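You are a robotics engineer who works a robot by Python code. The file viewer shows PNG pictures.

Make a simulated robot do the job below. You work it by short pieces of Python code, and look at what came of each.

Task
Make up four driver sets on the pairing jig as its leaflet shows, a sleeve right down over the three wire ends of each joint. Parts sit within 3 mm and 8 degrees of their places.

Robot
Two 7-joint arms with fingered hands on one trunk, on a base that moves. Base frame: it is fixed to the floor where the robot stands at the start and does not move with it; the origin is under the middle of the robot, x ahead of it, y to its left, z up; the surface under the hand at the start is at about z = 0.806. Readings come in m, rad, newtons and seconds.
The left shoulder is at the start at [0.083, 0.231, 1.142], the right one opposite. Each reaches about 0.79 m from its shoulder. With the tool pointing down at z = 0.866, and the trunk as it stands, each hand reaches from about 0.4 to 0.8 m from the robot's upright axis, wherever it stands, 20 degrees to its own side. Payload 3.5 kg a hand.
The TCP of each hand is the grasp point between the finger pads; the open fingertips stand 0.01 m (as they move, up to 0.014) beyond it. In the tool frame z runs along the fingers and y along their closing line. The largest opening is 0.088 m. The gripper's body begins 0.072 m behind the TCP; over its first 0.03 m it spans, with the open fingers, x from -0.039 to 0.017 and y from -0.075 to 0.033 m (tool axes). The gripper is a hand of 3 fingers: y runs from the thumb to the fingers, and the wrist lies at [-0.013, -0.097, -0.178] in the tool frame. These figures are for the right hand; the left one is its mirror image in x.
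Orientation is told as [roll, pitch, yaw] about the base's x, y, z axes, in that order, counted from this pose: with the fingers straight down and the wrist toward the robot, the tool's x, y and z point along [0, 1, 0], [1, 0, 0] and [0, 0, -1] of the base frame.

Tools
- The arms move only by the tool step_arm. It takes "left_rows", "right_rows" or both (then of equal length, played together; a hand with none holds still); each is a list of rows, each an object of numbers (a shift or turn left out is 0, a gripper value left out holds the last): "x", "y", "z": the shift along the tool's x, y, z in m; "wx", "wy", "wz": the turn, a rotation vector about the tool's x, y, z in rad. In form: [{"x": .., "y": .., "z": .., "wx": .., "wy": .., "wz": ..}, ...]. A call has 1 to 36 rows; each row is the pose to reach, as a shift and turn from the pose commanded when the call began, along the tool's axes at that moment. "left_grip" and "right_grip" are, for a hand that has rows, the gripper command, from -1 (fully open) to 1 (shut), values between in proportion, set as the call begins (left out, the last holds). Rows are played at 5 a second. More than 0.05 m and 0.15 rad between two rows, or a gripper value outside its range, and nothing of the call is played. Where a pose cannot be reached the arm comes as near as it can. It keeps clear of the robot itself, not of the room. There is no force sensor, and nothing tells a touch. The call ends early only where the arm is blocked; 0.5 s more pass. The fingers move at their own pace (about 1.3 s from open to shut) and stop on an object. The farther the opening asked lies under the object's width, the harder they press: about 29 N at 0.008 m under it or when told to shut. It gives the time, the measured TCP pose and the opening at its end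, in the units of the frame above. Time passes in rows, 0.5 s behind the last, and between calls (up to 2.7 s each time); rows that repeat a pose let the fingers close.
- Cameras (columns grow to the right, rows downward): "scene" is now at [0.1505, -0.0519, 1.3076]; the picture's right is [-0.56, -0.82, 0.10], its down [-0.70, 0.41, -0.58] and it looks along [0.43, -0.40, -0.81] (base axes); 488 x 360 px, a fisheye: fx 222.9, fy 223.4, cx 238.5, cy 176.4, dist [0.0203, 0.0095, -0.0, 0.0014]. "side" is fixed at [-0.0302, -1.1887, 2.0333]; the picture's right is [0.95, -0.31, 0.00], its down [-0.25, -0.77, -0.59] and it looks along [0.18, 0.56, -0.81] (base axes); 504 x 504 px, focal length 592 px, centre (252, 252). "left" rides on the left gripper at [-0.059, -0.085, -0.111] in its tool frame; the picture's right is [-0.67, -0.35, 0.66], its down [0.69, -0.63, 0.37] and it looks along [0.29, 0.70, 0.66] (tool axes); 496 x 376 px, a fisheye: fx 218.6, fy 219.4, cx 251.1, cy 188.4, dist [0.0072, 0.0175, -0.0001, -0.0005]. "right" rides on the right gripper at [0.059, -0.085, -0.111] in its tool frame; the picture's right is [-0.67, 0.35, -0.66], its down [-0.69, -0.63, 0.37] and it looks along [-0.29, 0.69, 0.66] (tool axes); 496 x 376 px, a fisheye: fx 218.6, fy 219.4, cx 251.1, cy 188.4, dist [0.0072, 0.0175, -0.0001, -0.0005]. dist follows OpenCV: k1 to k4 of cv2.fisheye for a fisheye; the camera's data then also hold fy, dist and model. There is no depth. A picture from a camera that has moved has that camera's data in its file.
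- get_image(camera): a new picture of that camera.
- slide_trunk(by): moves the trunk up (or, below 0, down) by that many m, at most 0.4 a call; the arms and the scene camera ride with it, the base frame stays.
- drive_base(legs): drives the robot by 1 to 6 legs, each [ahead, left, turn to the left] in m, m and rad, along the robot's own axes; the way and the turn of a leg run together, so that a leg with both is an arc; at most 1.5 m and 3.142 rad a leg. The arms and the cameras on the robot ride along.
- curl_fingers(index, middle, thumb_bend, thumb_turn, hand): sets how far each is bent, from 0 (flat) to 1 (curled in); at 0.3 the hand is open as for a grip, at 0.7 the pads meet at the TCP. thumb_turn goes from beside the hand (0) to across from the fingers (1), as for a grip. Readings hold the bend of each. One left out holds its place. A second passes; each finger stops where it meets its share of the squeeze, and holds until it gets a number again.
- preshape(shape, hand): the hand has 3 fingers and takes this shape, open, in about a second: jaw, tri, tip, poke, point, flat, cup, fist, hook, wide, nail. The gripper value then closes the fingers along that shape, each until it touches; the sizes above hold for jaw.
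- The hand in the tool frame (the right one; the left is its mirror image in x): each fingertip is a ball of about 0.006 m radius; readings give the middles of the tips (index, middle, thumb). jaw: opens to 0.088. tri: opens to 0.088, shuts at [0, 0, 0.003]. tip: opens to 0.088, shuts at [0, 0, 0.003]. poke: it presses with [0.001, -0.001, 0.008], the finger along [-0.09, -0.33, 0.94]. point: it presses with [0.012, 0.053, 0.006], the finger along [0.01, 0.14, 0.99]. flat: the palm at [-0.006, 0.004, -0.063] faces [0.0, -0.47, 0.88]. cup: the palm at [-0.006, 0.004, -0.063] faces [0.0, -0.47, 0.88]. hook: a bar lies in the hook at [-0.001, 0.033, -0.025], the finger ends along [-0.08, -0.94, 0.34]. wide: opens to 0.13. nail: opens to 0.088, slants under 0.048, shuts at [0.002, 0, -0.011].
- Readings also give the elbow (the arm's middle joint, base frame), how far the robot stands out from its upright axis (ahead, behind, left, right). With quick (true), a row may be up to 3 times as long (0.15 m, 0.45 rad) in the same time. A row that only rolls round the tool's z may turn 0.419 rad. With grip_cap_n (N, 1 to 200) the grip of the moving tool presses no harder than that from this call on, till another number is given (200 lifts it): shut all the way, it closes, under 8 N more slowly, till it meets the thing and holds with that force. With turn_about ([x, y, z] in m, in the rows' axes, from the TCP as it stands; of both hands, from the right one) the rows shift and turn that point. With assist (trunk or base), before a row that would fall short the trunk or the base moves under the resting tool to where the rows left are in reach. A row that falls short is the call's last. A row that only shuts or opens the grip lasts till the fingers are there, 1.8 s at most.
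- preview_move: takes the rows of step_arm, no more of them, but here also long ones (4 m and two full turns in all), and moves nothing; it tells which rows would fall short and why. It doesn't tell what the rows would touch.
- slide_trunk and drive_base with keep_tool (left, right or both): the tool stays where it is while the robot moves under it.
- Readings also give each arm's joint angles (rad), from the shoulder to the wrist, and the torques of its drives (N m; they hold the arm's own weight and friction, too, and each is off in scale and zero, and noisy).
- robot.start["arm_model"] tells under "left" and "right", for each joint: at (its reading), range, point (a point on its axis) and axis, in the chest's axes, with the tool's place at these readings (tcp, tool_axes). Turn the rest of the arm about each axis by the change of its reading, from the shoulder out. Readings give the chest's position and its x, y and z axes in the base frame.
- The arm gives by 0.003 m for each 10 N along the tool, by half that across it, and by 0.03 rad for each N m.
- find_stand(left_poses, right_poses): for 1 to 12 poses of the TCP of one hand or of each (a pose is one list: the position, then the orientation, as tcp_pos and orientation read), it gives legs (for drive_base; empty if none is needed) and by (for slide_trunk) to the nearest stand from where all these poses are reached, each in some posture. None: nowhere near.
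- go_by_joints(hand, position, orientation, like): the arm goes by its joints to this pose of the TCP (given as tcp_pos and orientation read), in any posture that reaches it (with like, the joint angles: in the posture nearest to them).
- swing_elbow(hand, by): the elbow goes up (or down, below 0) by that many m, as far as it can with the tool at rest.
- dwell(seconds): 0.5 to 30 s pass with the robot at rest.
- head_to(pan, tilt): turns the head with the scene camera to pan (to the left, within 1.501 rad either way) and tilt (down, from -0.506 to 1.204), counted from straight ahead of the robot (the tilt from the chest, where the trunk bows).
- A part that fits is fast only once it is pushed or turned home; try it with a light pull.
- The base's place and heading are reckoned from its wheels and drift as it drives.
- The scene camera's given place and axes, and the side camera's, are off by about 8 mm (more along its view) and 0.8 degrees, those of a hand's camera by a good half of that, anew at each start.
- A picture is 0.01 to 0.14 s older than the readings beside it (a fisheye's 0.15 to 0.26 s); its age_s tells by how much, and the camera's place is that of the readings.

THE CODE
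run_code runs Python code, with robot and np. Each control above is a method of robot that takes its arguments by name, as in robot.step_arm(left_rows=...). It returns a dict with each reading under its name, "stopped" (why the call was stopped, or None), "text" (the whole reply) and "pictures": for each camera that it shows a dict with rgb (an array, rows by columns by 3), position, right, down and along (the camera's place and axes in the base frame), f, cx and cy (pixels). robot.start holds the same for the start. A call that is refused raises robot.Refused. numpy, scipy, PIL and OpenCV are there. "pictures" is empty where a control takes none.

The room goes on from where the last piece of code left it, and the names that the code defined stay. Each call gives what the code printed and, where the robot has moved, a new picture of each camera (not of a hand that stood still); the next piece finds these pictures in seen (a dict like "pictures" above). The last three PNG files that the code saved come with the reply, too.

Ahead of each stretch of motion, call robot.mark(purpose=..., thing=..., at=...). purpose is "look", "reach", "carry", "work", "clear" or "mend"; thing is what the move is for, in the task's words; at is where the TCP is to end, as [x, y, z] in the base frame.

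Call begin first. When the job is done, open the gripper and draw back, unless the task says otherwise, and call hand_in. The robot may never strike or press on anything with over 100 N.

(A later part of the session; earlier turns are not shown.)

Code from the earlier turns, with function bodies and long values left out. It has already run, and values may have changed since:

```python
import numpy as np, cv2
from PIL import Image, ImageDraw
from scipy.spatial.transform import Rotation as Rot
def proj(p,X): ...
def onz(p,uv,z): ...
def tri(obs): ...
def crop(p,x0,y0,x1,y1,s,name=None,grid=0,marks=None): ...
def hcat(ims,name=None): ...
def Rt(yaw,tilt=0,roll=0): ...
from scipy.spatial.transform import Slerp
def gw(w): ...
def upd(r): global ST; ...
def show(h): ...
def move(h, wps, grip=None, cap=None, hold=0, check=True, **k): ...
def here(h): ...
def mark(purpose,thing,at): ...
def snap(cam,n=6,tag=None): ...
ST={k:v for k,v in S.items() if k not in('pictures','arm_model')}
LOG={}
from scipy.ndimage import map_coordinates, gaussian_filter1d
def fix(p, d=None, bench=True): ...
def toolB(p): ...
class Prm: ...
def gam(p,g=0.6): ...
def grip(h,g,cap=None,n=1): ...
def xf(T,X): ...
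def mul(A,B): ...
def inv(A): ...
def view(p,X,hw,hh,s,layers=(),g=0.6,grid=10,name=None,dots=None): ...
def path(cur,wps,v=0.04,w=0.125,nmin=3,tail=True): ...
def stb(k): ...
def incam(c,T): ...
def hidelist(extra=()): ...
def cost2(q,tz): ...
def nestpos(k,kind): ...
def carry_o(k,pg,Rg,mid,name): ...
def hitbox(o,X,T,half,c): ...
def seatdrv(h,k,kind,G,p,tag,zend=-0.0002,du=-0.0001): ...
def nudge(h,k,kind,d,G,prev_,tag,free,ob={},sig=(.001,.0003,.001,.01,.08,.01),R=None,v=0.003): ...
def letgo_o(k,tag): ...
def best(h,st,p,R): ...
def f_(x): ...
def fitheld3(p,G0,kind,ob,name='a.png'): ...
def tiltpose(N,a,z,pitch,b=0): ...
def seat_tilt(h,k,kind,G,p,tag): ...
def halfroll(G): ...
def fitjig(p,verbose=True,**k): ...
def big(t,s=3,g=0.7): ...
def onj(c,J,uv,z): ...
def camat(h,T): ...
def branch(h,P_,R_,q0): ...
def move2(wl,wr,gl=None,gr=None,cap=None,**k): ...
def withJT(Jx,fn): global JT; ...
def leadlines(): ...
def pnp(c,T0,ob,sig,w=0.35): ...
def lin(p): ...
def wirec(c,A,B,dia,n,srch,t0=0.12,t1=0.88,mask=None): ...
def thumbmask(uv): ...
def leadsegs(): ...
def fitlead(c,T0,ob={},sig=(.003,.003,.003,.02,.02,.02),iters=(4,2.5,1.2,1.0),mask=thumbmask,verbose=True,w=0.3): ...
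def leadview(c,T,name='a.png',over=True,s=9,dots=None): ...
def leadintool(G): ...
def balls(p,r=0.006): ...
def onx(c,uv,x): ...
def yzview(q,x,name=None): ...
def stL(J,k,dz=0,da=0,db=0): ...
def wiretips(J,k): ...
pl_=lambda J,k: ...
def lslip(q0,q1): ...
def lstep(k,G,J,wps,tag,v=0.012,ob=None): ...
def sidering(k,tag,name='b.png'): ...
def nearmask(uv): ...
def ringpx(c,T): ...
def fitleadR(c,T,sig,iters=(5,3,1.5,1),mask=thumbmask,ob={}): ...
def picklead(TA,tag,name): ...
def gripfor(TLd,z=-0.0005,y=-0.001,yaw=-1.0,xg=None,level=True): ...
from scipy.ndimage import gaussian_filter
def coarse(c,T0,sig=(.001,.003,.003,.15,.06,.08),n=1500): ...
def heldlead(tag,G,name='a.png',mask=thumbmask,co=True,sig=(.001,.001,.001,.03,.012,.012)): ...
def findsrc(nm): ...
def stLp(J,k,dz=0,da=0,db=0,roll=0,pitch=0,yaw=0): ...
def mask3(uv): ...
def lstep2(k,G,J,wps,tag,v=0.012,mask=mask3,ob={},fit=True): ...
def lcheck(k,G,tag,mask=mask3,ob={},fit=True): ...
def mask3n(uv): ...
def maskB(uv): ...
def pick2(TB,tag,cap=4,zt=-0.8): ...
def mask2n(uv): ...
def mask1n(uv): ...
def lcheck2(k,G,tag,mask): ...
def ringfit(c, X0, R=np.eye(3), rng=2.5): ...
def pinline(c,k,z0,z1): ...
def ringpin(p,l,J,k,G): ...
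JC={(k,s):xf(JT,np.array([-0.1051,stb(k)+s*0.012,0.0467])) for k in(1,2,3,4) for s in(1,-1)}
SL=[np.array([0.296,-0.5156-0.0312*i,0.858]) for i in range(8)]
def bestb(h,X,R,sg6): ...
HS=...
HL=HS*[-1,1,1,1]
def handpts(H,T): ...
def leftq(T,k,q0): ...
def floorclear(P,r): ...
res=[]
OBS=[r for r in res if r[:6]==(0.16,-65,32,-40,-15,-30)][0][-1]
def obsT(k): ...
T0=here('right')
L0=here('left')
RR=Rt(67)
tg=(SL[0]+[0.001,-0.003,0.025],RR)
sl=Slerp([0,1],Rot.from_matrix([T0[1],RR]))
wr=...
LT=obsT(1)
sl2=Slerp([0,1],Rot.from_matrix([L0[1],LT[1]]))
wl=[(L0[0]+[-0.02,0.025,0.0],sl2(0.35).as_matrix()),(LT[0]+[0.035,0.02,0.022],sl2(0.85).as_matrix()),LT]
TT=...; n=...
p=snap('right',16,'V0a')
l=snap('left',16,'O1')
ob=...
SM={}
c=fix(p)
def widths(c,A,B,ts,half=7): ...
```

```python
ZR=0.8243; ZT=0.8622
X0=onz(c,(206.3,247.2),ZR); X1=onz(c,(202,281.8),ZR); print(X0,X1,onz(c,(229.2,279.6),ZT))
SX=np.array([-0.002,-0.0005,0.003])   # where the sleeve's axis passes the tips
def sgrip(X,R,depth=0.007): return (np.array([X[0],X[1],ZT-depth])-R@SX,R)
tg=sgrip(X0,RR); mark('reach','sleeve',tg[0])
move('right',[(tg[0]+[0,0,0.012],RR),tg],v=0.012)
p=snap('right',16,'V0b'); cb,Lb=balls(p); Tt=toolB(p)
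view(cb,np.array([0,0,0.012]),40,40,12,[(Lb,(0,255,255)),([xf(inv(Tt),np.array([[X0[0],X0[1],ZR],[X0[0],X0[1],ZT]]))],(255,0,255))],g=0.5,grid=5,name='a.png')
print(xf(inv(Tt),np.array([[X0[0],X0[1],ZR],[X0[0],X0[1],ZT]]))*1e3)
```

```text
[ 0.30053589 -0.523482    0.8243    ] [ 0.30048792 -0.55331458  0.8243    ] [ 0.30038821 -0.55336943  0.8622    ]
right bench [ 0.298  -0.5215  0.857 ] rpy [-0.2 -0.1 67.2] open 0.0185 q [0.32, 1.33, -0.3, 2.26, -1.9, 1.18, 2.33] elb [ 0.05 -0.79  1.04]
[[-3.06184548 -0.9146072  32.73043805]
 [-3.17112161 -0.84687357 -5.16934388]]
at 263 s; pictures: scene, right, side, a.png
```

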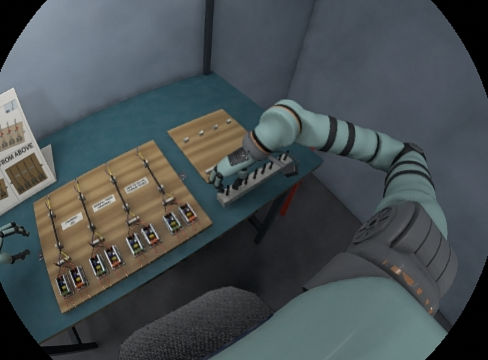

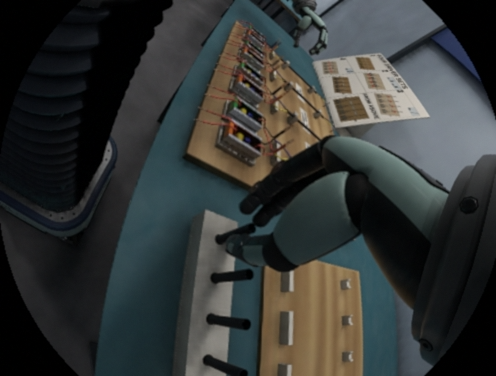

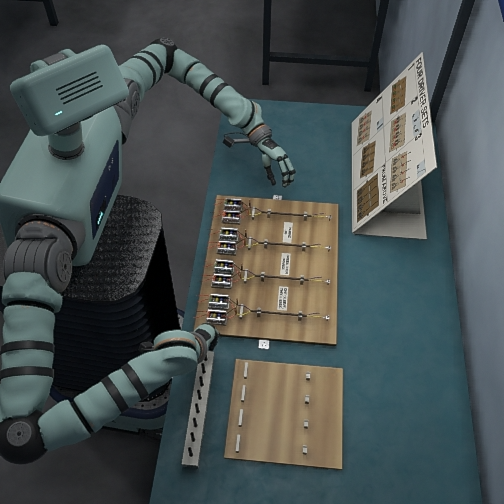

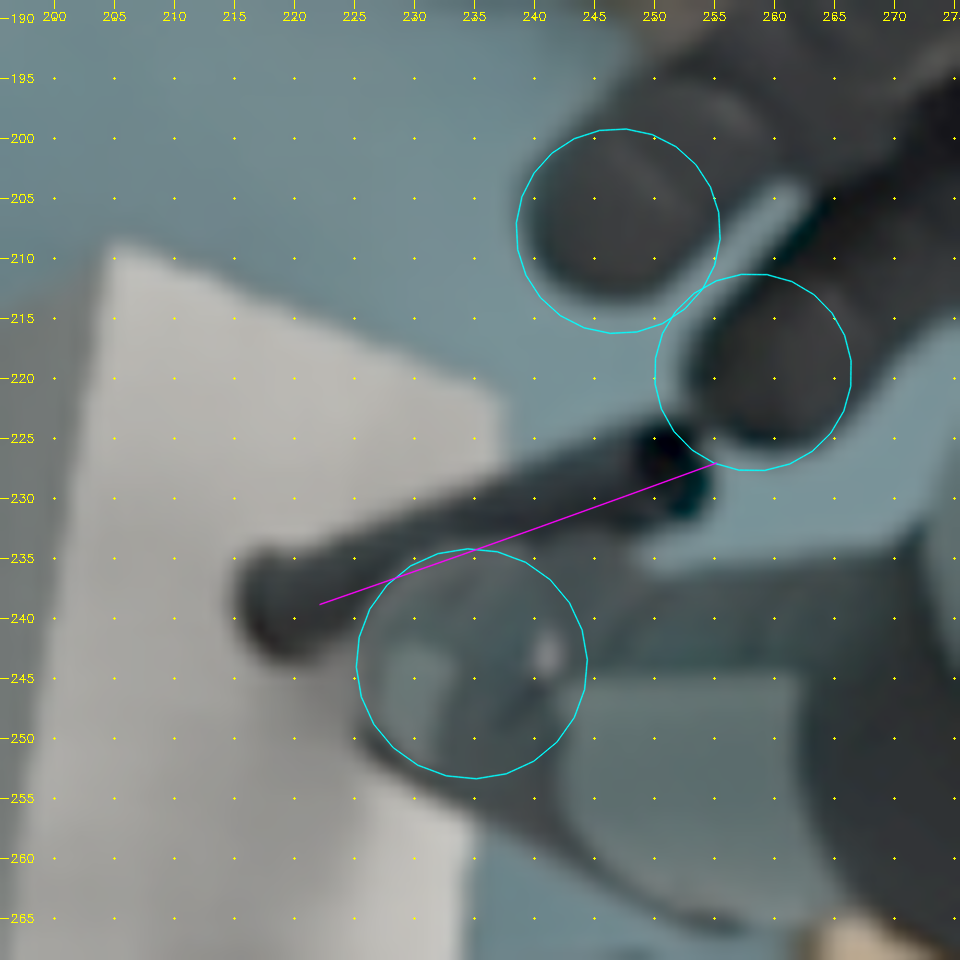

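```python
src='''
RO=0.00325; RF=0.0041; HS_=0.0379
def edgeat(im,u,nr,sr,sign):
    s=np.arange(-sr-1,sr+1.001,0.05); tg=np.array([-nr[1],nr[0]])
    pr=np.mean([map_coordinates(im,[u[1]+s*nr[1]+k*tg[1],u[0]+s*nr[0]+k*tg[0]],order=3,prefilter=False,mode='nearest') for k in(-.4,0,.4)],0)
    g=np.gradient(gaussian_filter(pr,5))*20; g=g*sign if sign else np.abs(g); m=np.abs(s)<=sr; j=np.where(m)[0][g[m].argmax()]
    if abs(s[j])>sr-0.06: return None,0
    return u+s[j]*nr,g[j]
from scipy.ndimage import spline_filter
def tubesil(c,A,B,r,ts):
    # outline points of a tube A->B, with outward offsets
    e=(B-A)/np.linalg.norm(B-A); sd=np.cross(A-c['position'],e); sd/=np.linalg.norm(sd)
    return [(A+t*(B-A)+s*r*sd,s*sd,e) for t in ts for s in(1,-1)]
def arcsil(c,A,e,r,angs,sgn):
    # rim of the end at A (axis e), the half that lies outward in the picture (sgn: +1 the end e points to)
    sd=np.cross(A-c['position'],e); sd/=np.linalg.norm(sd); w=np.cross(e,sd); d=A-c['position']; d/=np.linalg.norm(d); ep=e-d*(d@e); w=w*np.sign(w@ep)*sgn
    return [(A+r*(np.cos(a)*w+np.sin(a)*sd),np.cos(a)*w+np.sin(a)*sd,-np.sin(a)*w+np.cos(a)*sd) for a in np.radians(angs)]
def measure(c,im,items,sr,mask=None,sign=1,thr=6):
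    out=[]; H,W=im.shape
    for i,(X,o,t) in enumerate(items):
        u=proj(c,X)
        if not(4<u[0]<W-5 and 4<u[1]<H-4) or np.hypot(u[0]-c['cx'],u[1]-c['cy'])>240 or (mask and mask(u)): continue
        tg=proj(c,X+t*1e-4)-u; tg/=np.linalg.norm(tg); nr=np.array([-tg[1],tg[0]]); nr*=np.sign(nr@(proj(c,X+o*1e-4)-u))
        v,g=edgeat(im,u,nr,sr,sign)
        if v is not None and g>thr: out.append((i,v,nr))
    return out
def gray(c): return spline_filter(c['rgb'].astype(float).mean(2),3)
def handmask(uv): return cv2.pointPolygonTest(np.array([(236,200),(262,158),(330,130),(400,148),(496,150),(496,376),(405,376),(400,305),(365,235),(303,274),(258,270),(222,254),(222,238),(232,229),(246,229),(250,220),(238,216)],np.float32),(float(uv[0]),float(uv[1])),False)>=0
def rackitems(c,T,have):
    ez=T[1][:,2]; it=[]
    for i in range(8):
        A=xf(T,(0,-0.03*i,0))
        if i in have:
            B=A+HS_*ez; it+=tubesil(c,A,B,RO,np.linspace(0.22,0.9,6))+arcsil(c,A,ez,RF,[-80,-50,-20,0,20,50,80],-1)+arcsil(c,B,ez,RO,[-50,-25,0,25,50],1)
    return it
def rackedges(T):
    a0,a1,b0,b1=RK; ex,ey=T[1][:,0],T[1][:,1]
    return [(xf(T,(a1,b,0)),-ex,ey) for b in np.linspace(b0,b1,40)[1:-1]]+[(xf(T,(a,b1,0)),-ey,ex) for a in np.linspace(a0,a1,8)[1:-1]]+[(xf(T,(a,b0,0)),ey,ex) for a in np.linspace(a0,a1,8)[1:-1]]
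def fitrack(c,T0,have,srs=(4,2.5,1.2,1),mask=handmask,edges=False,sig=(.004,.004,.003,.004,.004,.01)):
    im=gray(c); Q=Prm(); Q.add('d',np.zeros(6),sig); piv=np.array([0,-0.03*min(have),0]); c0=xf(T0,piv)
    def mk(d):
        R=Rot.from_rotvec(d[3:]).as_matrix()@T0[1]; return (c0+d[:3]-R@piv,R)
    items=lambda T:rackitems(c,T,have)+(rackedges(T) if edges else [])
    for sr in srs:
        D=measure(c,im,items(mk(Q.v['d'])),sr,mask); I=[d[0] for d in D]; UV=np.array([d[1] for d in D]); NR=np.array([d[2] for d in D])
        def f(v):
            X=np.array([x[0] for x in items(mk(v['d']))])[I]; e=((proj(c,X)-UV)*NR).sum(1)/0.25; return e/(1+(e/2.5)**2)**0.25
        Q.solve(f)
    e=f(Q.v); print('rack n',len(e),'rms px %.2f'%(0.25*np.sqrt(np.mean(e**2))),'d',np.r_[Q.v['d'][:3]*1e3,np.degrees(Q.v['d'][3:])].round(2),'sd',(Q.sd['d'][:3]*1e3).round(2))
    return mk(Q.v['d']),UV
'''
open('lib21.py','w').write(src); exec(src)
TR=(np.array([0.3005,-0.5235,ZR]),np.eye(3))
for t in('V0a','V0b'):
    q=LOG[t]; c=fix(q); T,uv=fitrack(c,TR,range(8)); print(t,T[0].round(4),(xf(inv(toolB(q)),xf(T,np.array([[0,0,0],[0,0,HS_]])))*1e3).round(2).tolist())
Image.fromarray(crop(gam(c,0.6),180,200,280,376,6,marks=uv)).save('a.png')
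```

```text
rack n 85 rms px 0.12 d [ 0.12  0.14  0.04 -0.01 -0.56  0.44] sd [0.11 0.04 0.16]
V0a [ 0.3006 -0.5234  0.8243] [[-4.14, -3.33, 56.28], [-3.79, -3.28, 18.38]]
rack n 77 rms px 0.10 d [-1.84 -0.6  -1.17 -0.07 -0.27  0.45] sd [0.11 0.03 0.14]
V0b [ 0.2987 -0.5241  0.8231] [[-1.57, -2.21, 33.89], [-1.49, -2.17, -4.01]]
at 263 s; pictures: a.png
```

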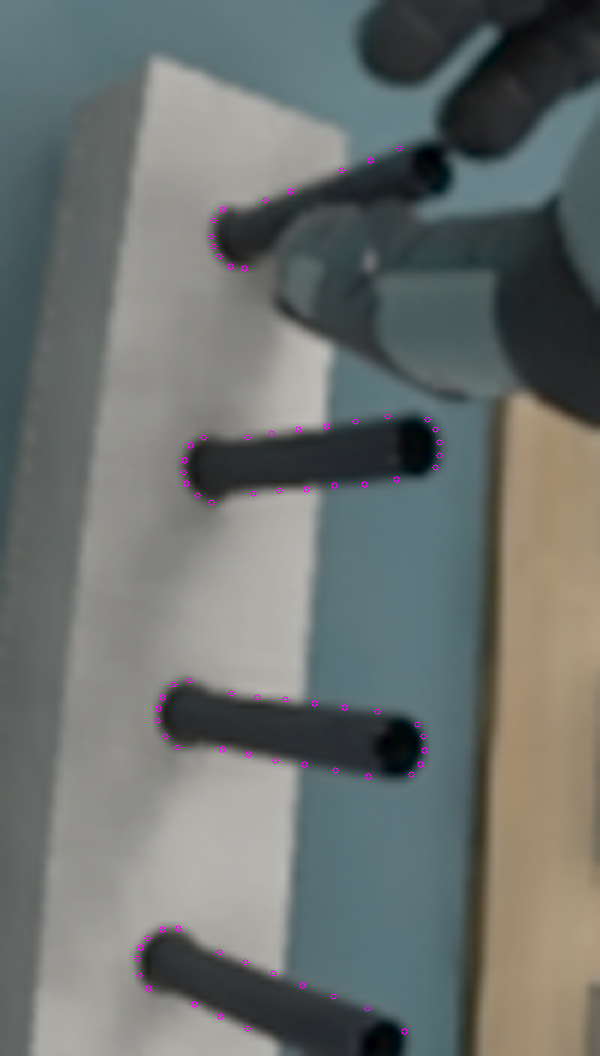

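```python
r=upd(robot.step_arm(right_rows=[{'y':-0.0012}]*3,right_grip=1.0,grip_cap_n=4)); show('right'); print(ST['right_fingertips'])
p=snap('right',16,'V0c'); cb,Lb=balls(p); c=fix(p); T,uv=fitrack(c,TR,range(1,8)); ax=xf(inv(toolB(p)),xf(T,np.array([[0,0,0],[0,0,HS_]]))); print((ax*1e3).round(2))
view(cb,np.array([0,0,0.012]),40,40,12,[([ax],(255,0,255))],g=0.45,grid=5,name='a.png');
l=snap('left',16,'V0cl'); Image.fromarray(crop(gam(l,0.6),425,10,480,80,12)).save('b.png')
```

```text
right bench [ 0.2979 -0.5231  0.8573] rpy [-0.2 -0.1 67.2] open 0.0 q [0.32, 1.34, -0.3, 2.26, -1.89, 1.18, 2.32] elb [ 0.04 -0.8   1.04]
[[0.0052, 0.0045, 0.0044], [-0.0091, 0.0042, 0.0034], [0.0003, -0.0098, 0.0032]]
rack n 66 rms px 0.12 d [-0.98 -0.5  -0.7  -0.01 -0.41  0.51] sd [0.13 0.04 0.17]
[[-1.48 -0.31 33.75]
 [-1.39 -0.37 -4.15]]
at 264 s; pictures: scene, right, side, a.png, b.png
```

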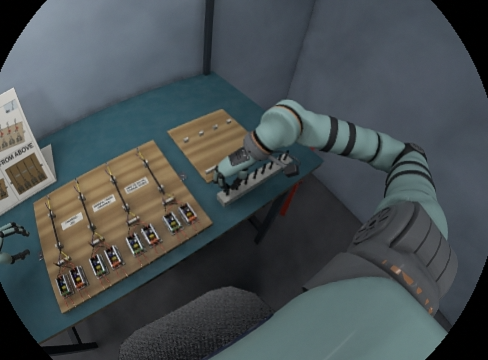

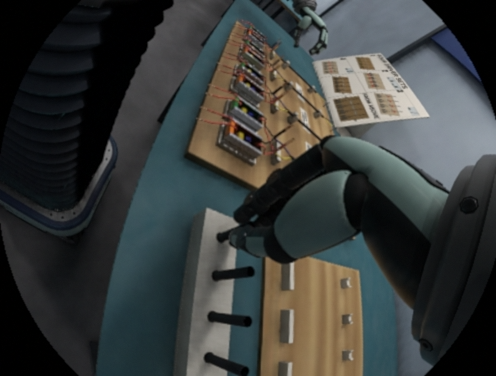

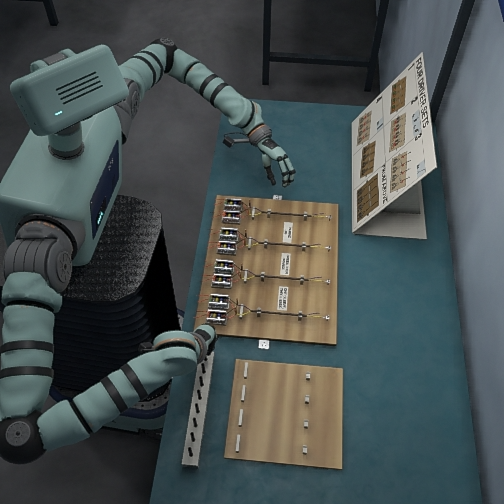

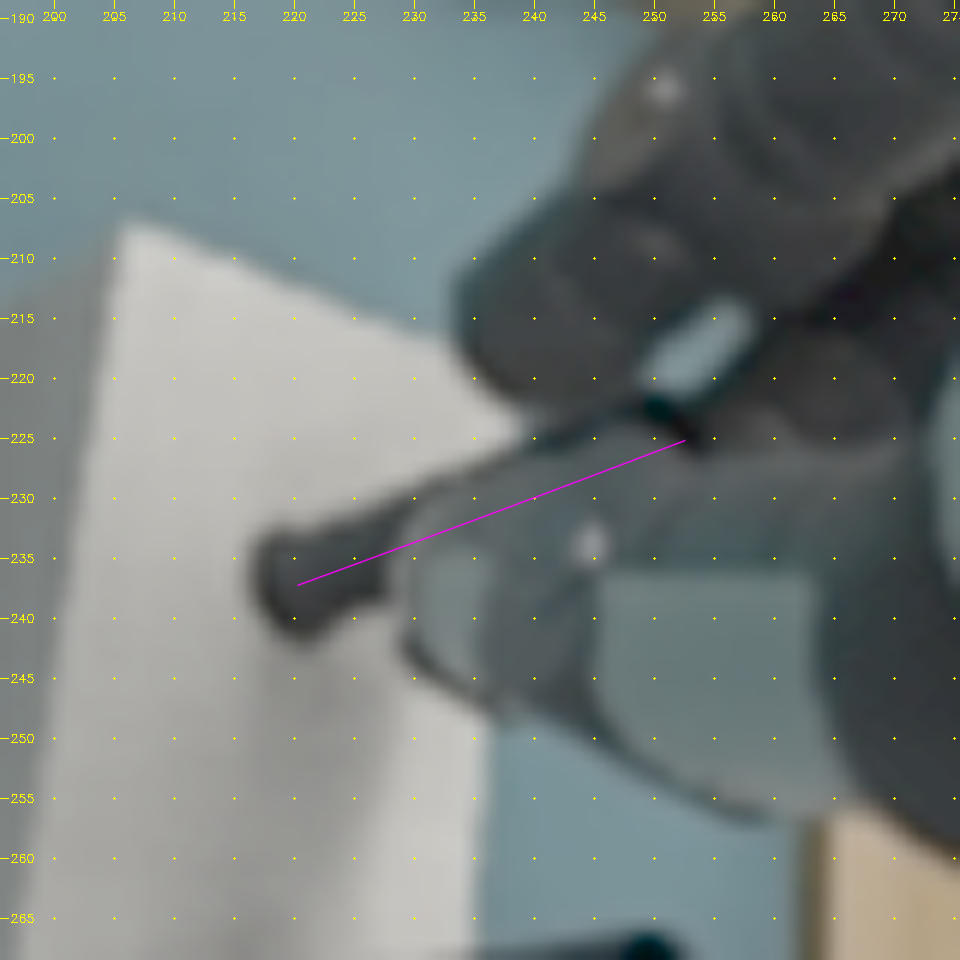

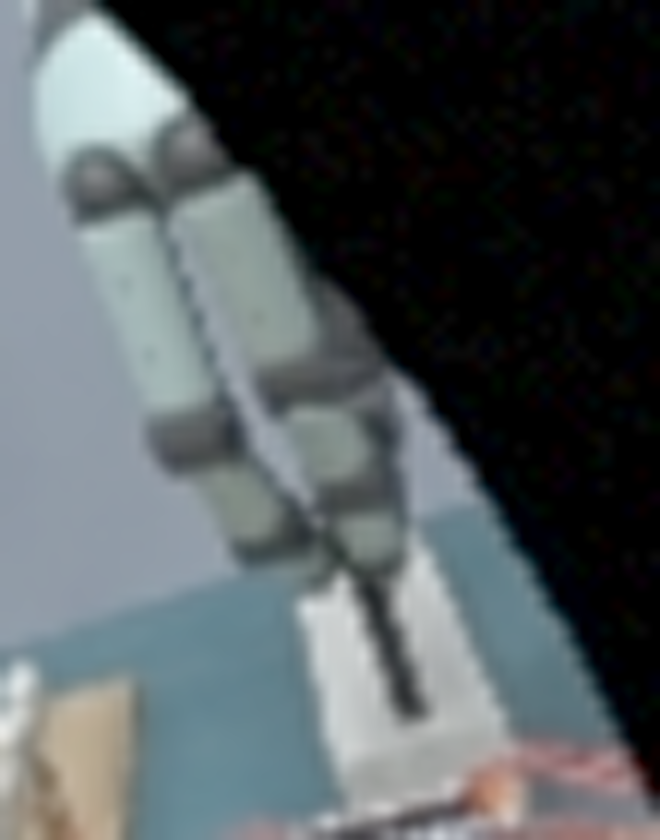

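```python
T0=here('right'); mark('carry','sleeve',JC[(1,1)]+[0,0,0.012])
move('right',[(T0[0]+[0,0,0.024],T0[1])],v=0.008)
p=snap('right',16,'V0d'); cb,Lb=balls(p); print(ST['right_fingertips'])
view(cb,np.array([0,0,0.03]),40,40,12,[([ax],(255,0,255))],g=0.5,grid=5,name='a.png');
l=snap('left',16,'V0dl'); Image.fromarray(hcat([crop(gam(l,0.6),425,10,480,80,12),crop(gam(snap('scene',16,'V0ds'),0.6),200,160,250,215,14)])).save('b.png')
```

```text
right bench [ 0.2979 -0.524   0.8813] rpy [-0.3 -0.1 67.1] open 0.001 q [0.34, 1.37, -0.25, 2.28, -1.85, 1.21, 2.34] elb [ 0.05 -0.79  1.05]
[[0.005, 0.0043, 0.0029], [-0.0099, 0.0034, 0.0042], [0.0009, -0.0085, 0.0017]]
at 265 s; pictures: scene, right, side, a.png, b.png
```

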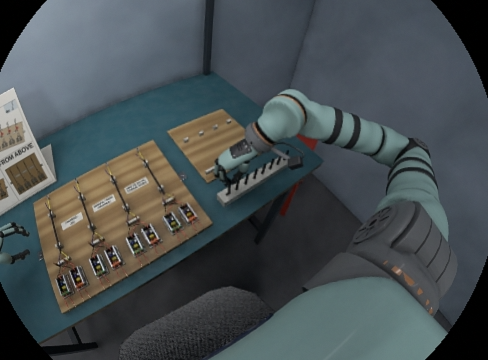

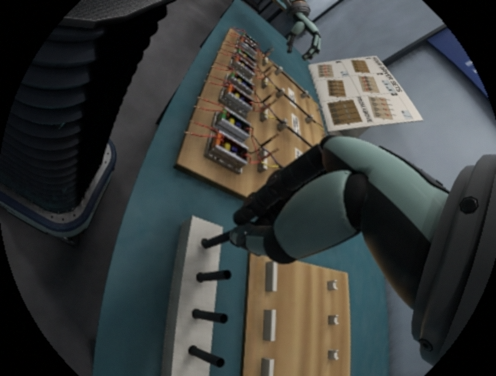

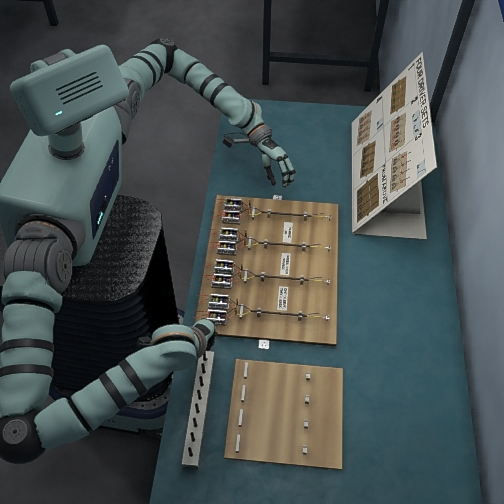

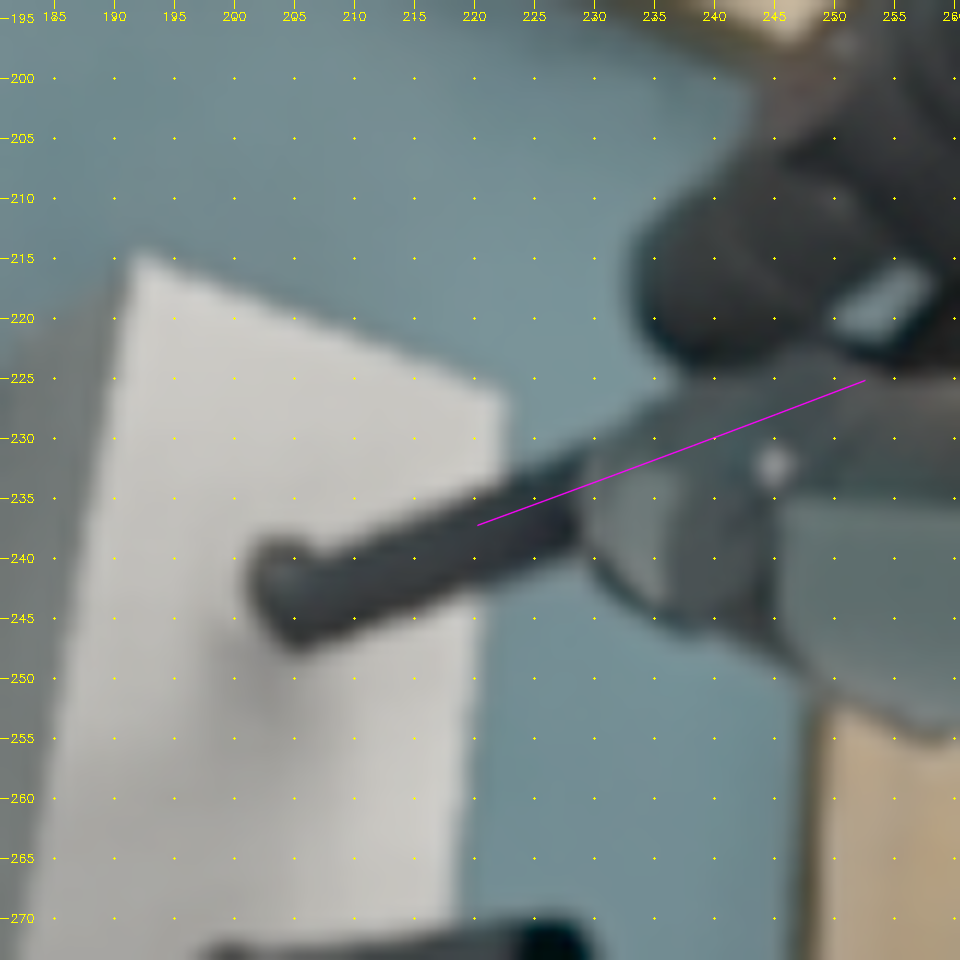

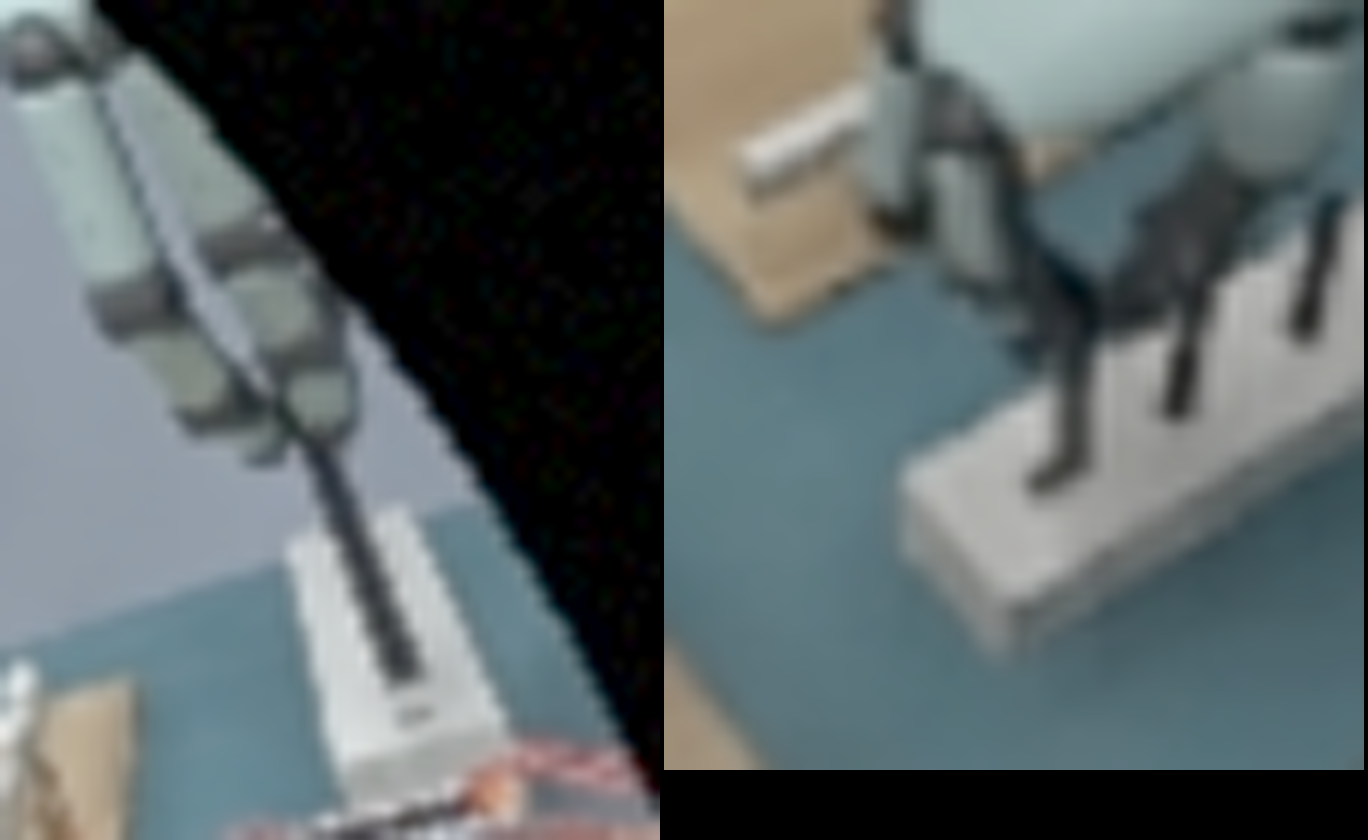

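```python
SB=np.array([-0.002,-0.0012,0.051]); RJ=Rt(90.5)
T0=here('right'); tg=(JC[(1,1)]+[0,0,0.008]-RJ@SB,RJ); sl=Slerp([0,1],Rot.from_matrix([T0[1],RJ]))
wps=[(T0[0]+[0.012,0.035,0.04],sl(0.15).as_matrix()),(np.array([0.345,-0.40,0.935]),sl(0.5).as_matrix()),(tg[0]+[0.002,-0.05,0.014],sl(0.97).as_matrix()),tg]
TT=path(T0,wps,v=0.035); print([xf(t,SB).round(3).tolist() for t in TT]); Lp=handpts(HL,here('left'))[0]
print(min((np.linalg.norm(Lp[:,None]-handpts(HS,b)[0][None],axis=2)-HL[:,3:4]-HS[None,:,3]).min() for b in TT))
mark('carry','sleeve',tg[0]-[0,0,0.035])
move('right',wps,v=0.035)
p=snap('right',24,'J0a'); l=snap('left',24,'J0al'); print(ST['right_fingertips'])
Image.fromarray(hcat([crop(gam(p,0.6),160,210,240,280,12,grid=5),crop(gam(l,0.7),360,110,420,230,7,grid=5)])).save('a.png')
```

```text
[[0.302, -0.519, 0.842], [0.31, -0.495, 0.868], [0.325, -0.463, 0.878], [0.342, -0.426, 0.883], [0.348, -0.388, 0.884], [0.349, -0.35, 0.884], [0.351, -0.311, 0.884], [0.352, -0.272, 0.883], [0.353, -0.233, 0.883], [0.353, -0.193, 0.882], [0.353, -0.154, 0.881], [0.353, -0.116, 0.878], [0.352, -0.094, 0.871], [0.352, -0.085, 0.867], [0.351, -0.083, 0.867], [0.351, -0.083, 0.867]]
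0.035982470542846166
right bench [ 0.3504 -0.0801  0.9182] rpy [ 0.1 -0.  90.4] open 0.0 q [1.44, 0.12, -0.99, 1.47, -2.28, 1.42, 2.59] elb [ 0.29 -0.45  1.03]
[[0.0057, 0.0007, 0.003], [-0.0092, 0.0045, 0.004], [0.0009, -0.0069, 0.0025]]
at 270 s; pictures: scene, right, side, a.png
```

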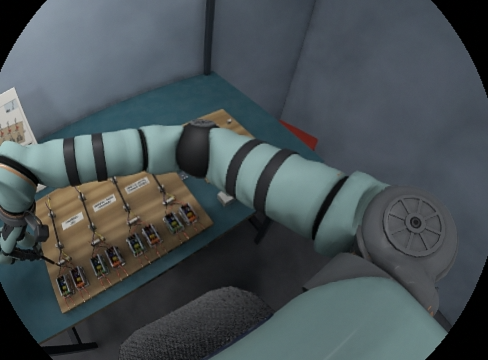

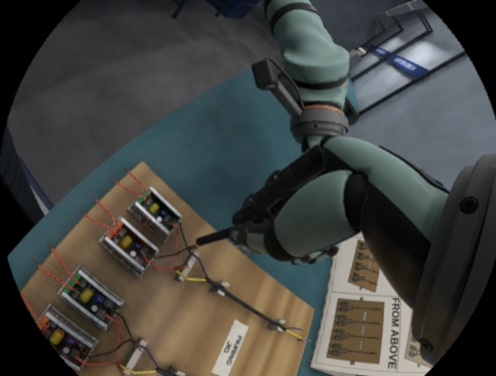

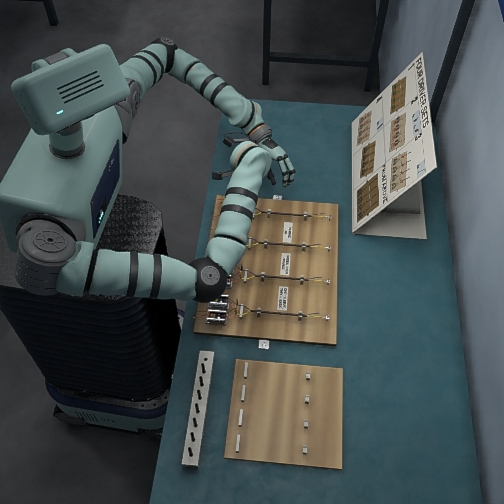

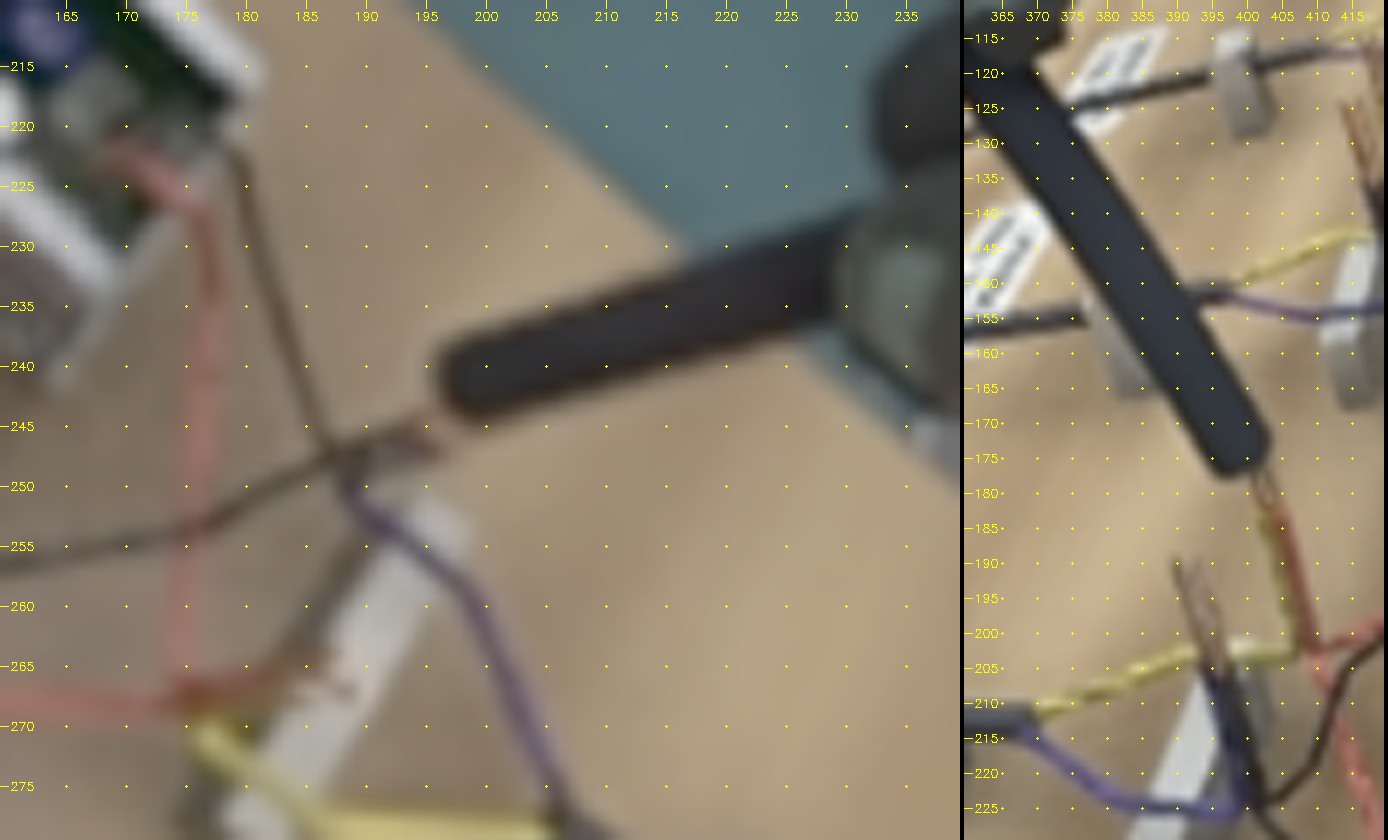

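```python
src='''
def sleeveitems(c,B,e,Lv):
    return tubesil(c,B,B+Lv*e,RO,np.linspace(0.06,1,16))+arcsil(c,B,e,RO,[-60,-40,-20,0,20,40,60],-1)
def fitsleeve(cams,B0,e0,srs=(3,1.5,1),sig=(.004,.004,.004,.2,.2),masks=(None,None),Lv=(0.036,0.036),verbose=True):
    ims=[gray(c) for c in cams]; Q=Prm(); Q.add('d',np.zeros(5),sig)
    def mk(d):
        e=e0/e0[2]+[d[3],d[4],0]; return B0+d[:3],e/np.linalg.norm(e)
    for sr in srs:
        D=[measure(c,im,sleeveitems(c,*mk(Q.v['d']),L),sr,m,thr=8) for c,im,m,L in zip(cams,ims,masks,Lv)]
        def f(v):
            out=[]
            for c,d,L in zip(cams,D,Lv):
                if not d: continue
                X=np.array([x[0] for x in sleeveitems(c,*mk(v['d']),L)])[[x[0] for x in d]]; e=((proj(c,X)-np.array([x[1] for x in d]))*np.array([x[2] for x in d])).sum(1)/0.2; out.append(e/(1+(e/2)**2)**0.3)
            return np.concatenate(out)
        Q.solve(f)
    B,e=mk(Q.v['d']); r=f(Q.v)
    if verbose: print('sleeve n',[len(d) for d in D],'rms px %.2f'%(0.2*np.sqrt(np.mean(r**2))),'B',(B*1e3).round(2),'lean deg',np.degrees(e[:2]/e[2]).round(2),'sd',np.r_[Q.sd['d'][:3]*1e3,np.degrees(Q.sd['d'][3:])].round(2))
    return B,e,[np.array([x[1] for x in d]) for d in D]
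'''
open('lib21.py','a').write(src); exec(src)
J,_=fitjig(p,hide=hidelist()); Jl,uvl=fitjig(l,hide=hidelist()); cr=incam(fix(p),J); cl3=incam(fix(l),Jl)
B0,res_=tri([(cr,(199,241)),(cl3,(398.5,173.5))]); print(B0*1e3,res_); Tj=mul(inv(J),toolB(p)); P0=xf(Tj,(-0.0023,0.0004,0.003)); e0=(P0-B0)/np.linalg.norm(P0-B0); print(P0*1e3,np.linalg.norm(P0-B0))
B,e,uvs=fitsleeve([cr,cl3],B0,e0,masks=(handmask,None))
print('in tool: bottom',(xf(inv(Tj),B)*1e3).round(2),'dir',(Tj[1].T@e).round(3)); t=(Tj[1].T@e); Bt=xf(inv(Tj),B); print('at tips',((Bt+t*(0.003-Bt[2])/t[2])*1e3).round(2))
Image.fromarray(hcat([crop(gam(p,0.6),180,205,280,265,10,grid=5,marks=uvs[0]),crop(gam(l,0.5),330,60,420,200,7,grid=10,marks=uvs[1])])).save('a.png')
```

```text
jig n 210 mad 0.16 d [ 0.09  1.51  0.38  0.06 -0.19 -0.16] sd [0.09 0.05 0.2  0.11 0.07 0.05]
jig n 164 mad 0.37 d [ 0.07  2.41  0.73  0.36 -0.09  0.04] sd [0.17 0.21 0.36 0.07 0.07 0.07]
[-112.03111432  157.69616294   54.37137237] [array([-0.03, -0.01]), array([-0.05, -0.01])]
[-103.59215698  164.02670996  102.6915414 ] 0.049458372007349066
sleeve n [34, 38] rms px 0.17 B [-112.09  157.43   53.65] lean deg [9.24 8.66] sd [0.05 0.08 0.09 0.15 0.23]
in tool: bottom [ 5.96 -6.15 52.08] dir [-0.153  0.147 -0.977]
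at tips [-1.71  1.22  3.  ]
at 270 s; pictures: a.png
```

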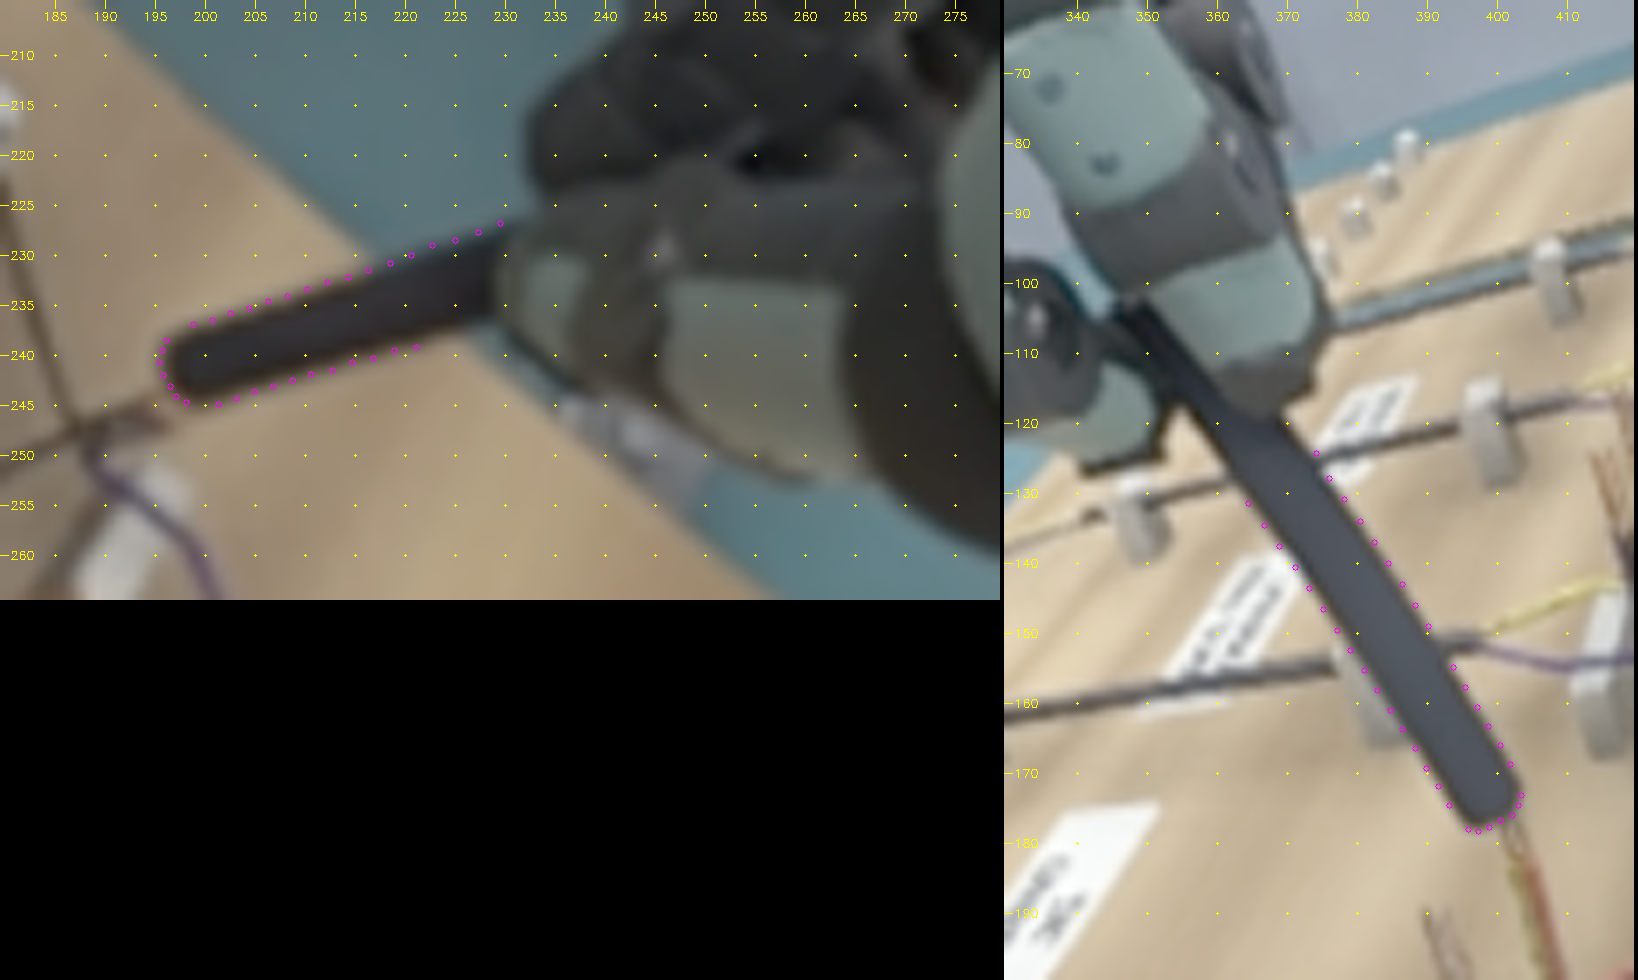

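```python
src='''
def rect(c,ab,z0,z1,hw=0.007,s=14,g=0.7):
    C=np.array([ab[0],ab[1],0.]); d=C-c['position']; d[2]=0; d/=np.linalg.norm(d); n=np.array([d[1],-d[0],0])
    xs=np.arange(-hw*1e3*s,hw*1e3*s+1)/s*1e-3; zs=z1-np.arange((z1-z0)*1e3*s+1)/s*1e-3
    X=C+xs[None,:,None]*n+zs[:,None,None]*np.array([0,0,1.]); U=proj(c,X.reshape(-1,3))
    im=np.stack([map_coordinates(c['rgb'][...,k].astype(float),U[:,::-1].T,order=3,mode='nearest').reshape(len(zs),len(xs)) for k in range(3)],-1)
    return im,xs,zs,n
def rectimg(c,ab,z0,z1,hw=0.007,s=14,g=0.7,marks=()):
    im,xs,zs,n=rect(c,ab,z0,z1,hw,s); im=(255*(np.clip(im,0,255)/255)**g).astype(np.uint8).copy()
    for x in np.arange(-6,7,2):
        for z in np.arange(np.ceil(z0*200)*5,z1*1e3+.1,5): cv2.circle(im,(int((x+hw*1e3)*s),int((z1*1e3-z)*s)),1,(255,255,0) if x else (0,255,255),-1)
    for z in np.arange(np.ceil(z0*100)*10,z1*1e3+.1,10): cv2.putText(im,'%d'%z,(0,int((z1*1e3-z)*s)+4),0,0.4,(255,255,0),1)
    for m in marks: cv2.circle(im,(int(round((m[0]+hw)*1e3*s)),int(round((z1-m[1])*1e3*s))),2,(255,0,255),-1)
    return im
'''
open('lib21.py','a').write(src); exec(src)
ab=(-0.1051,stb(1)+0.012); ab2=(-0.1051,stb(1)-0.012)
q=LOG['S1m']; Jq,_=fitjig(q,hide=hidelist()); cq=incam(fix(q),Jq); lo=LOG['O1']; Jo,_=fitjig(lo,hide=hidelist()); co=incam(fix(lo),Jo)
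Image.fromarray(hcat([rectimg(x,a,0.010,0.065,s=15) for a in(ab,ab2) for x in(co,cl3,cr,cq)])).save('a.png')
for x in(co,cr,cq): print(rect(x,ab,0.01,0.011)[3].round(3))
```

```text
jig n 144 mad 0.23 d [-1.81  2.69  0.7  -0.16 -0.18 -0.28] sd [0.06 0.07 0.11 0.07 0.05 0.04]
jig n 179 mad 0.30 d [-0.09  0.67  0.52  0.48 -0.27  0.08] sd [0.16 0.19 0.31 0.07 0.06 0.07]
[-0.891 -0.454  0.   ]
[ 0.827 -0.562  0.   ]
[0.929 0.371 0.   ]
at 270 s; pictures: a.png
```

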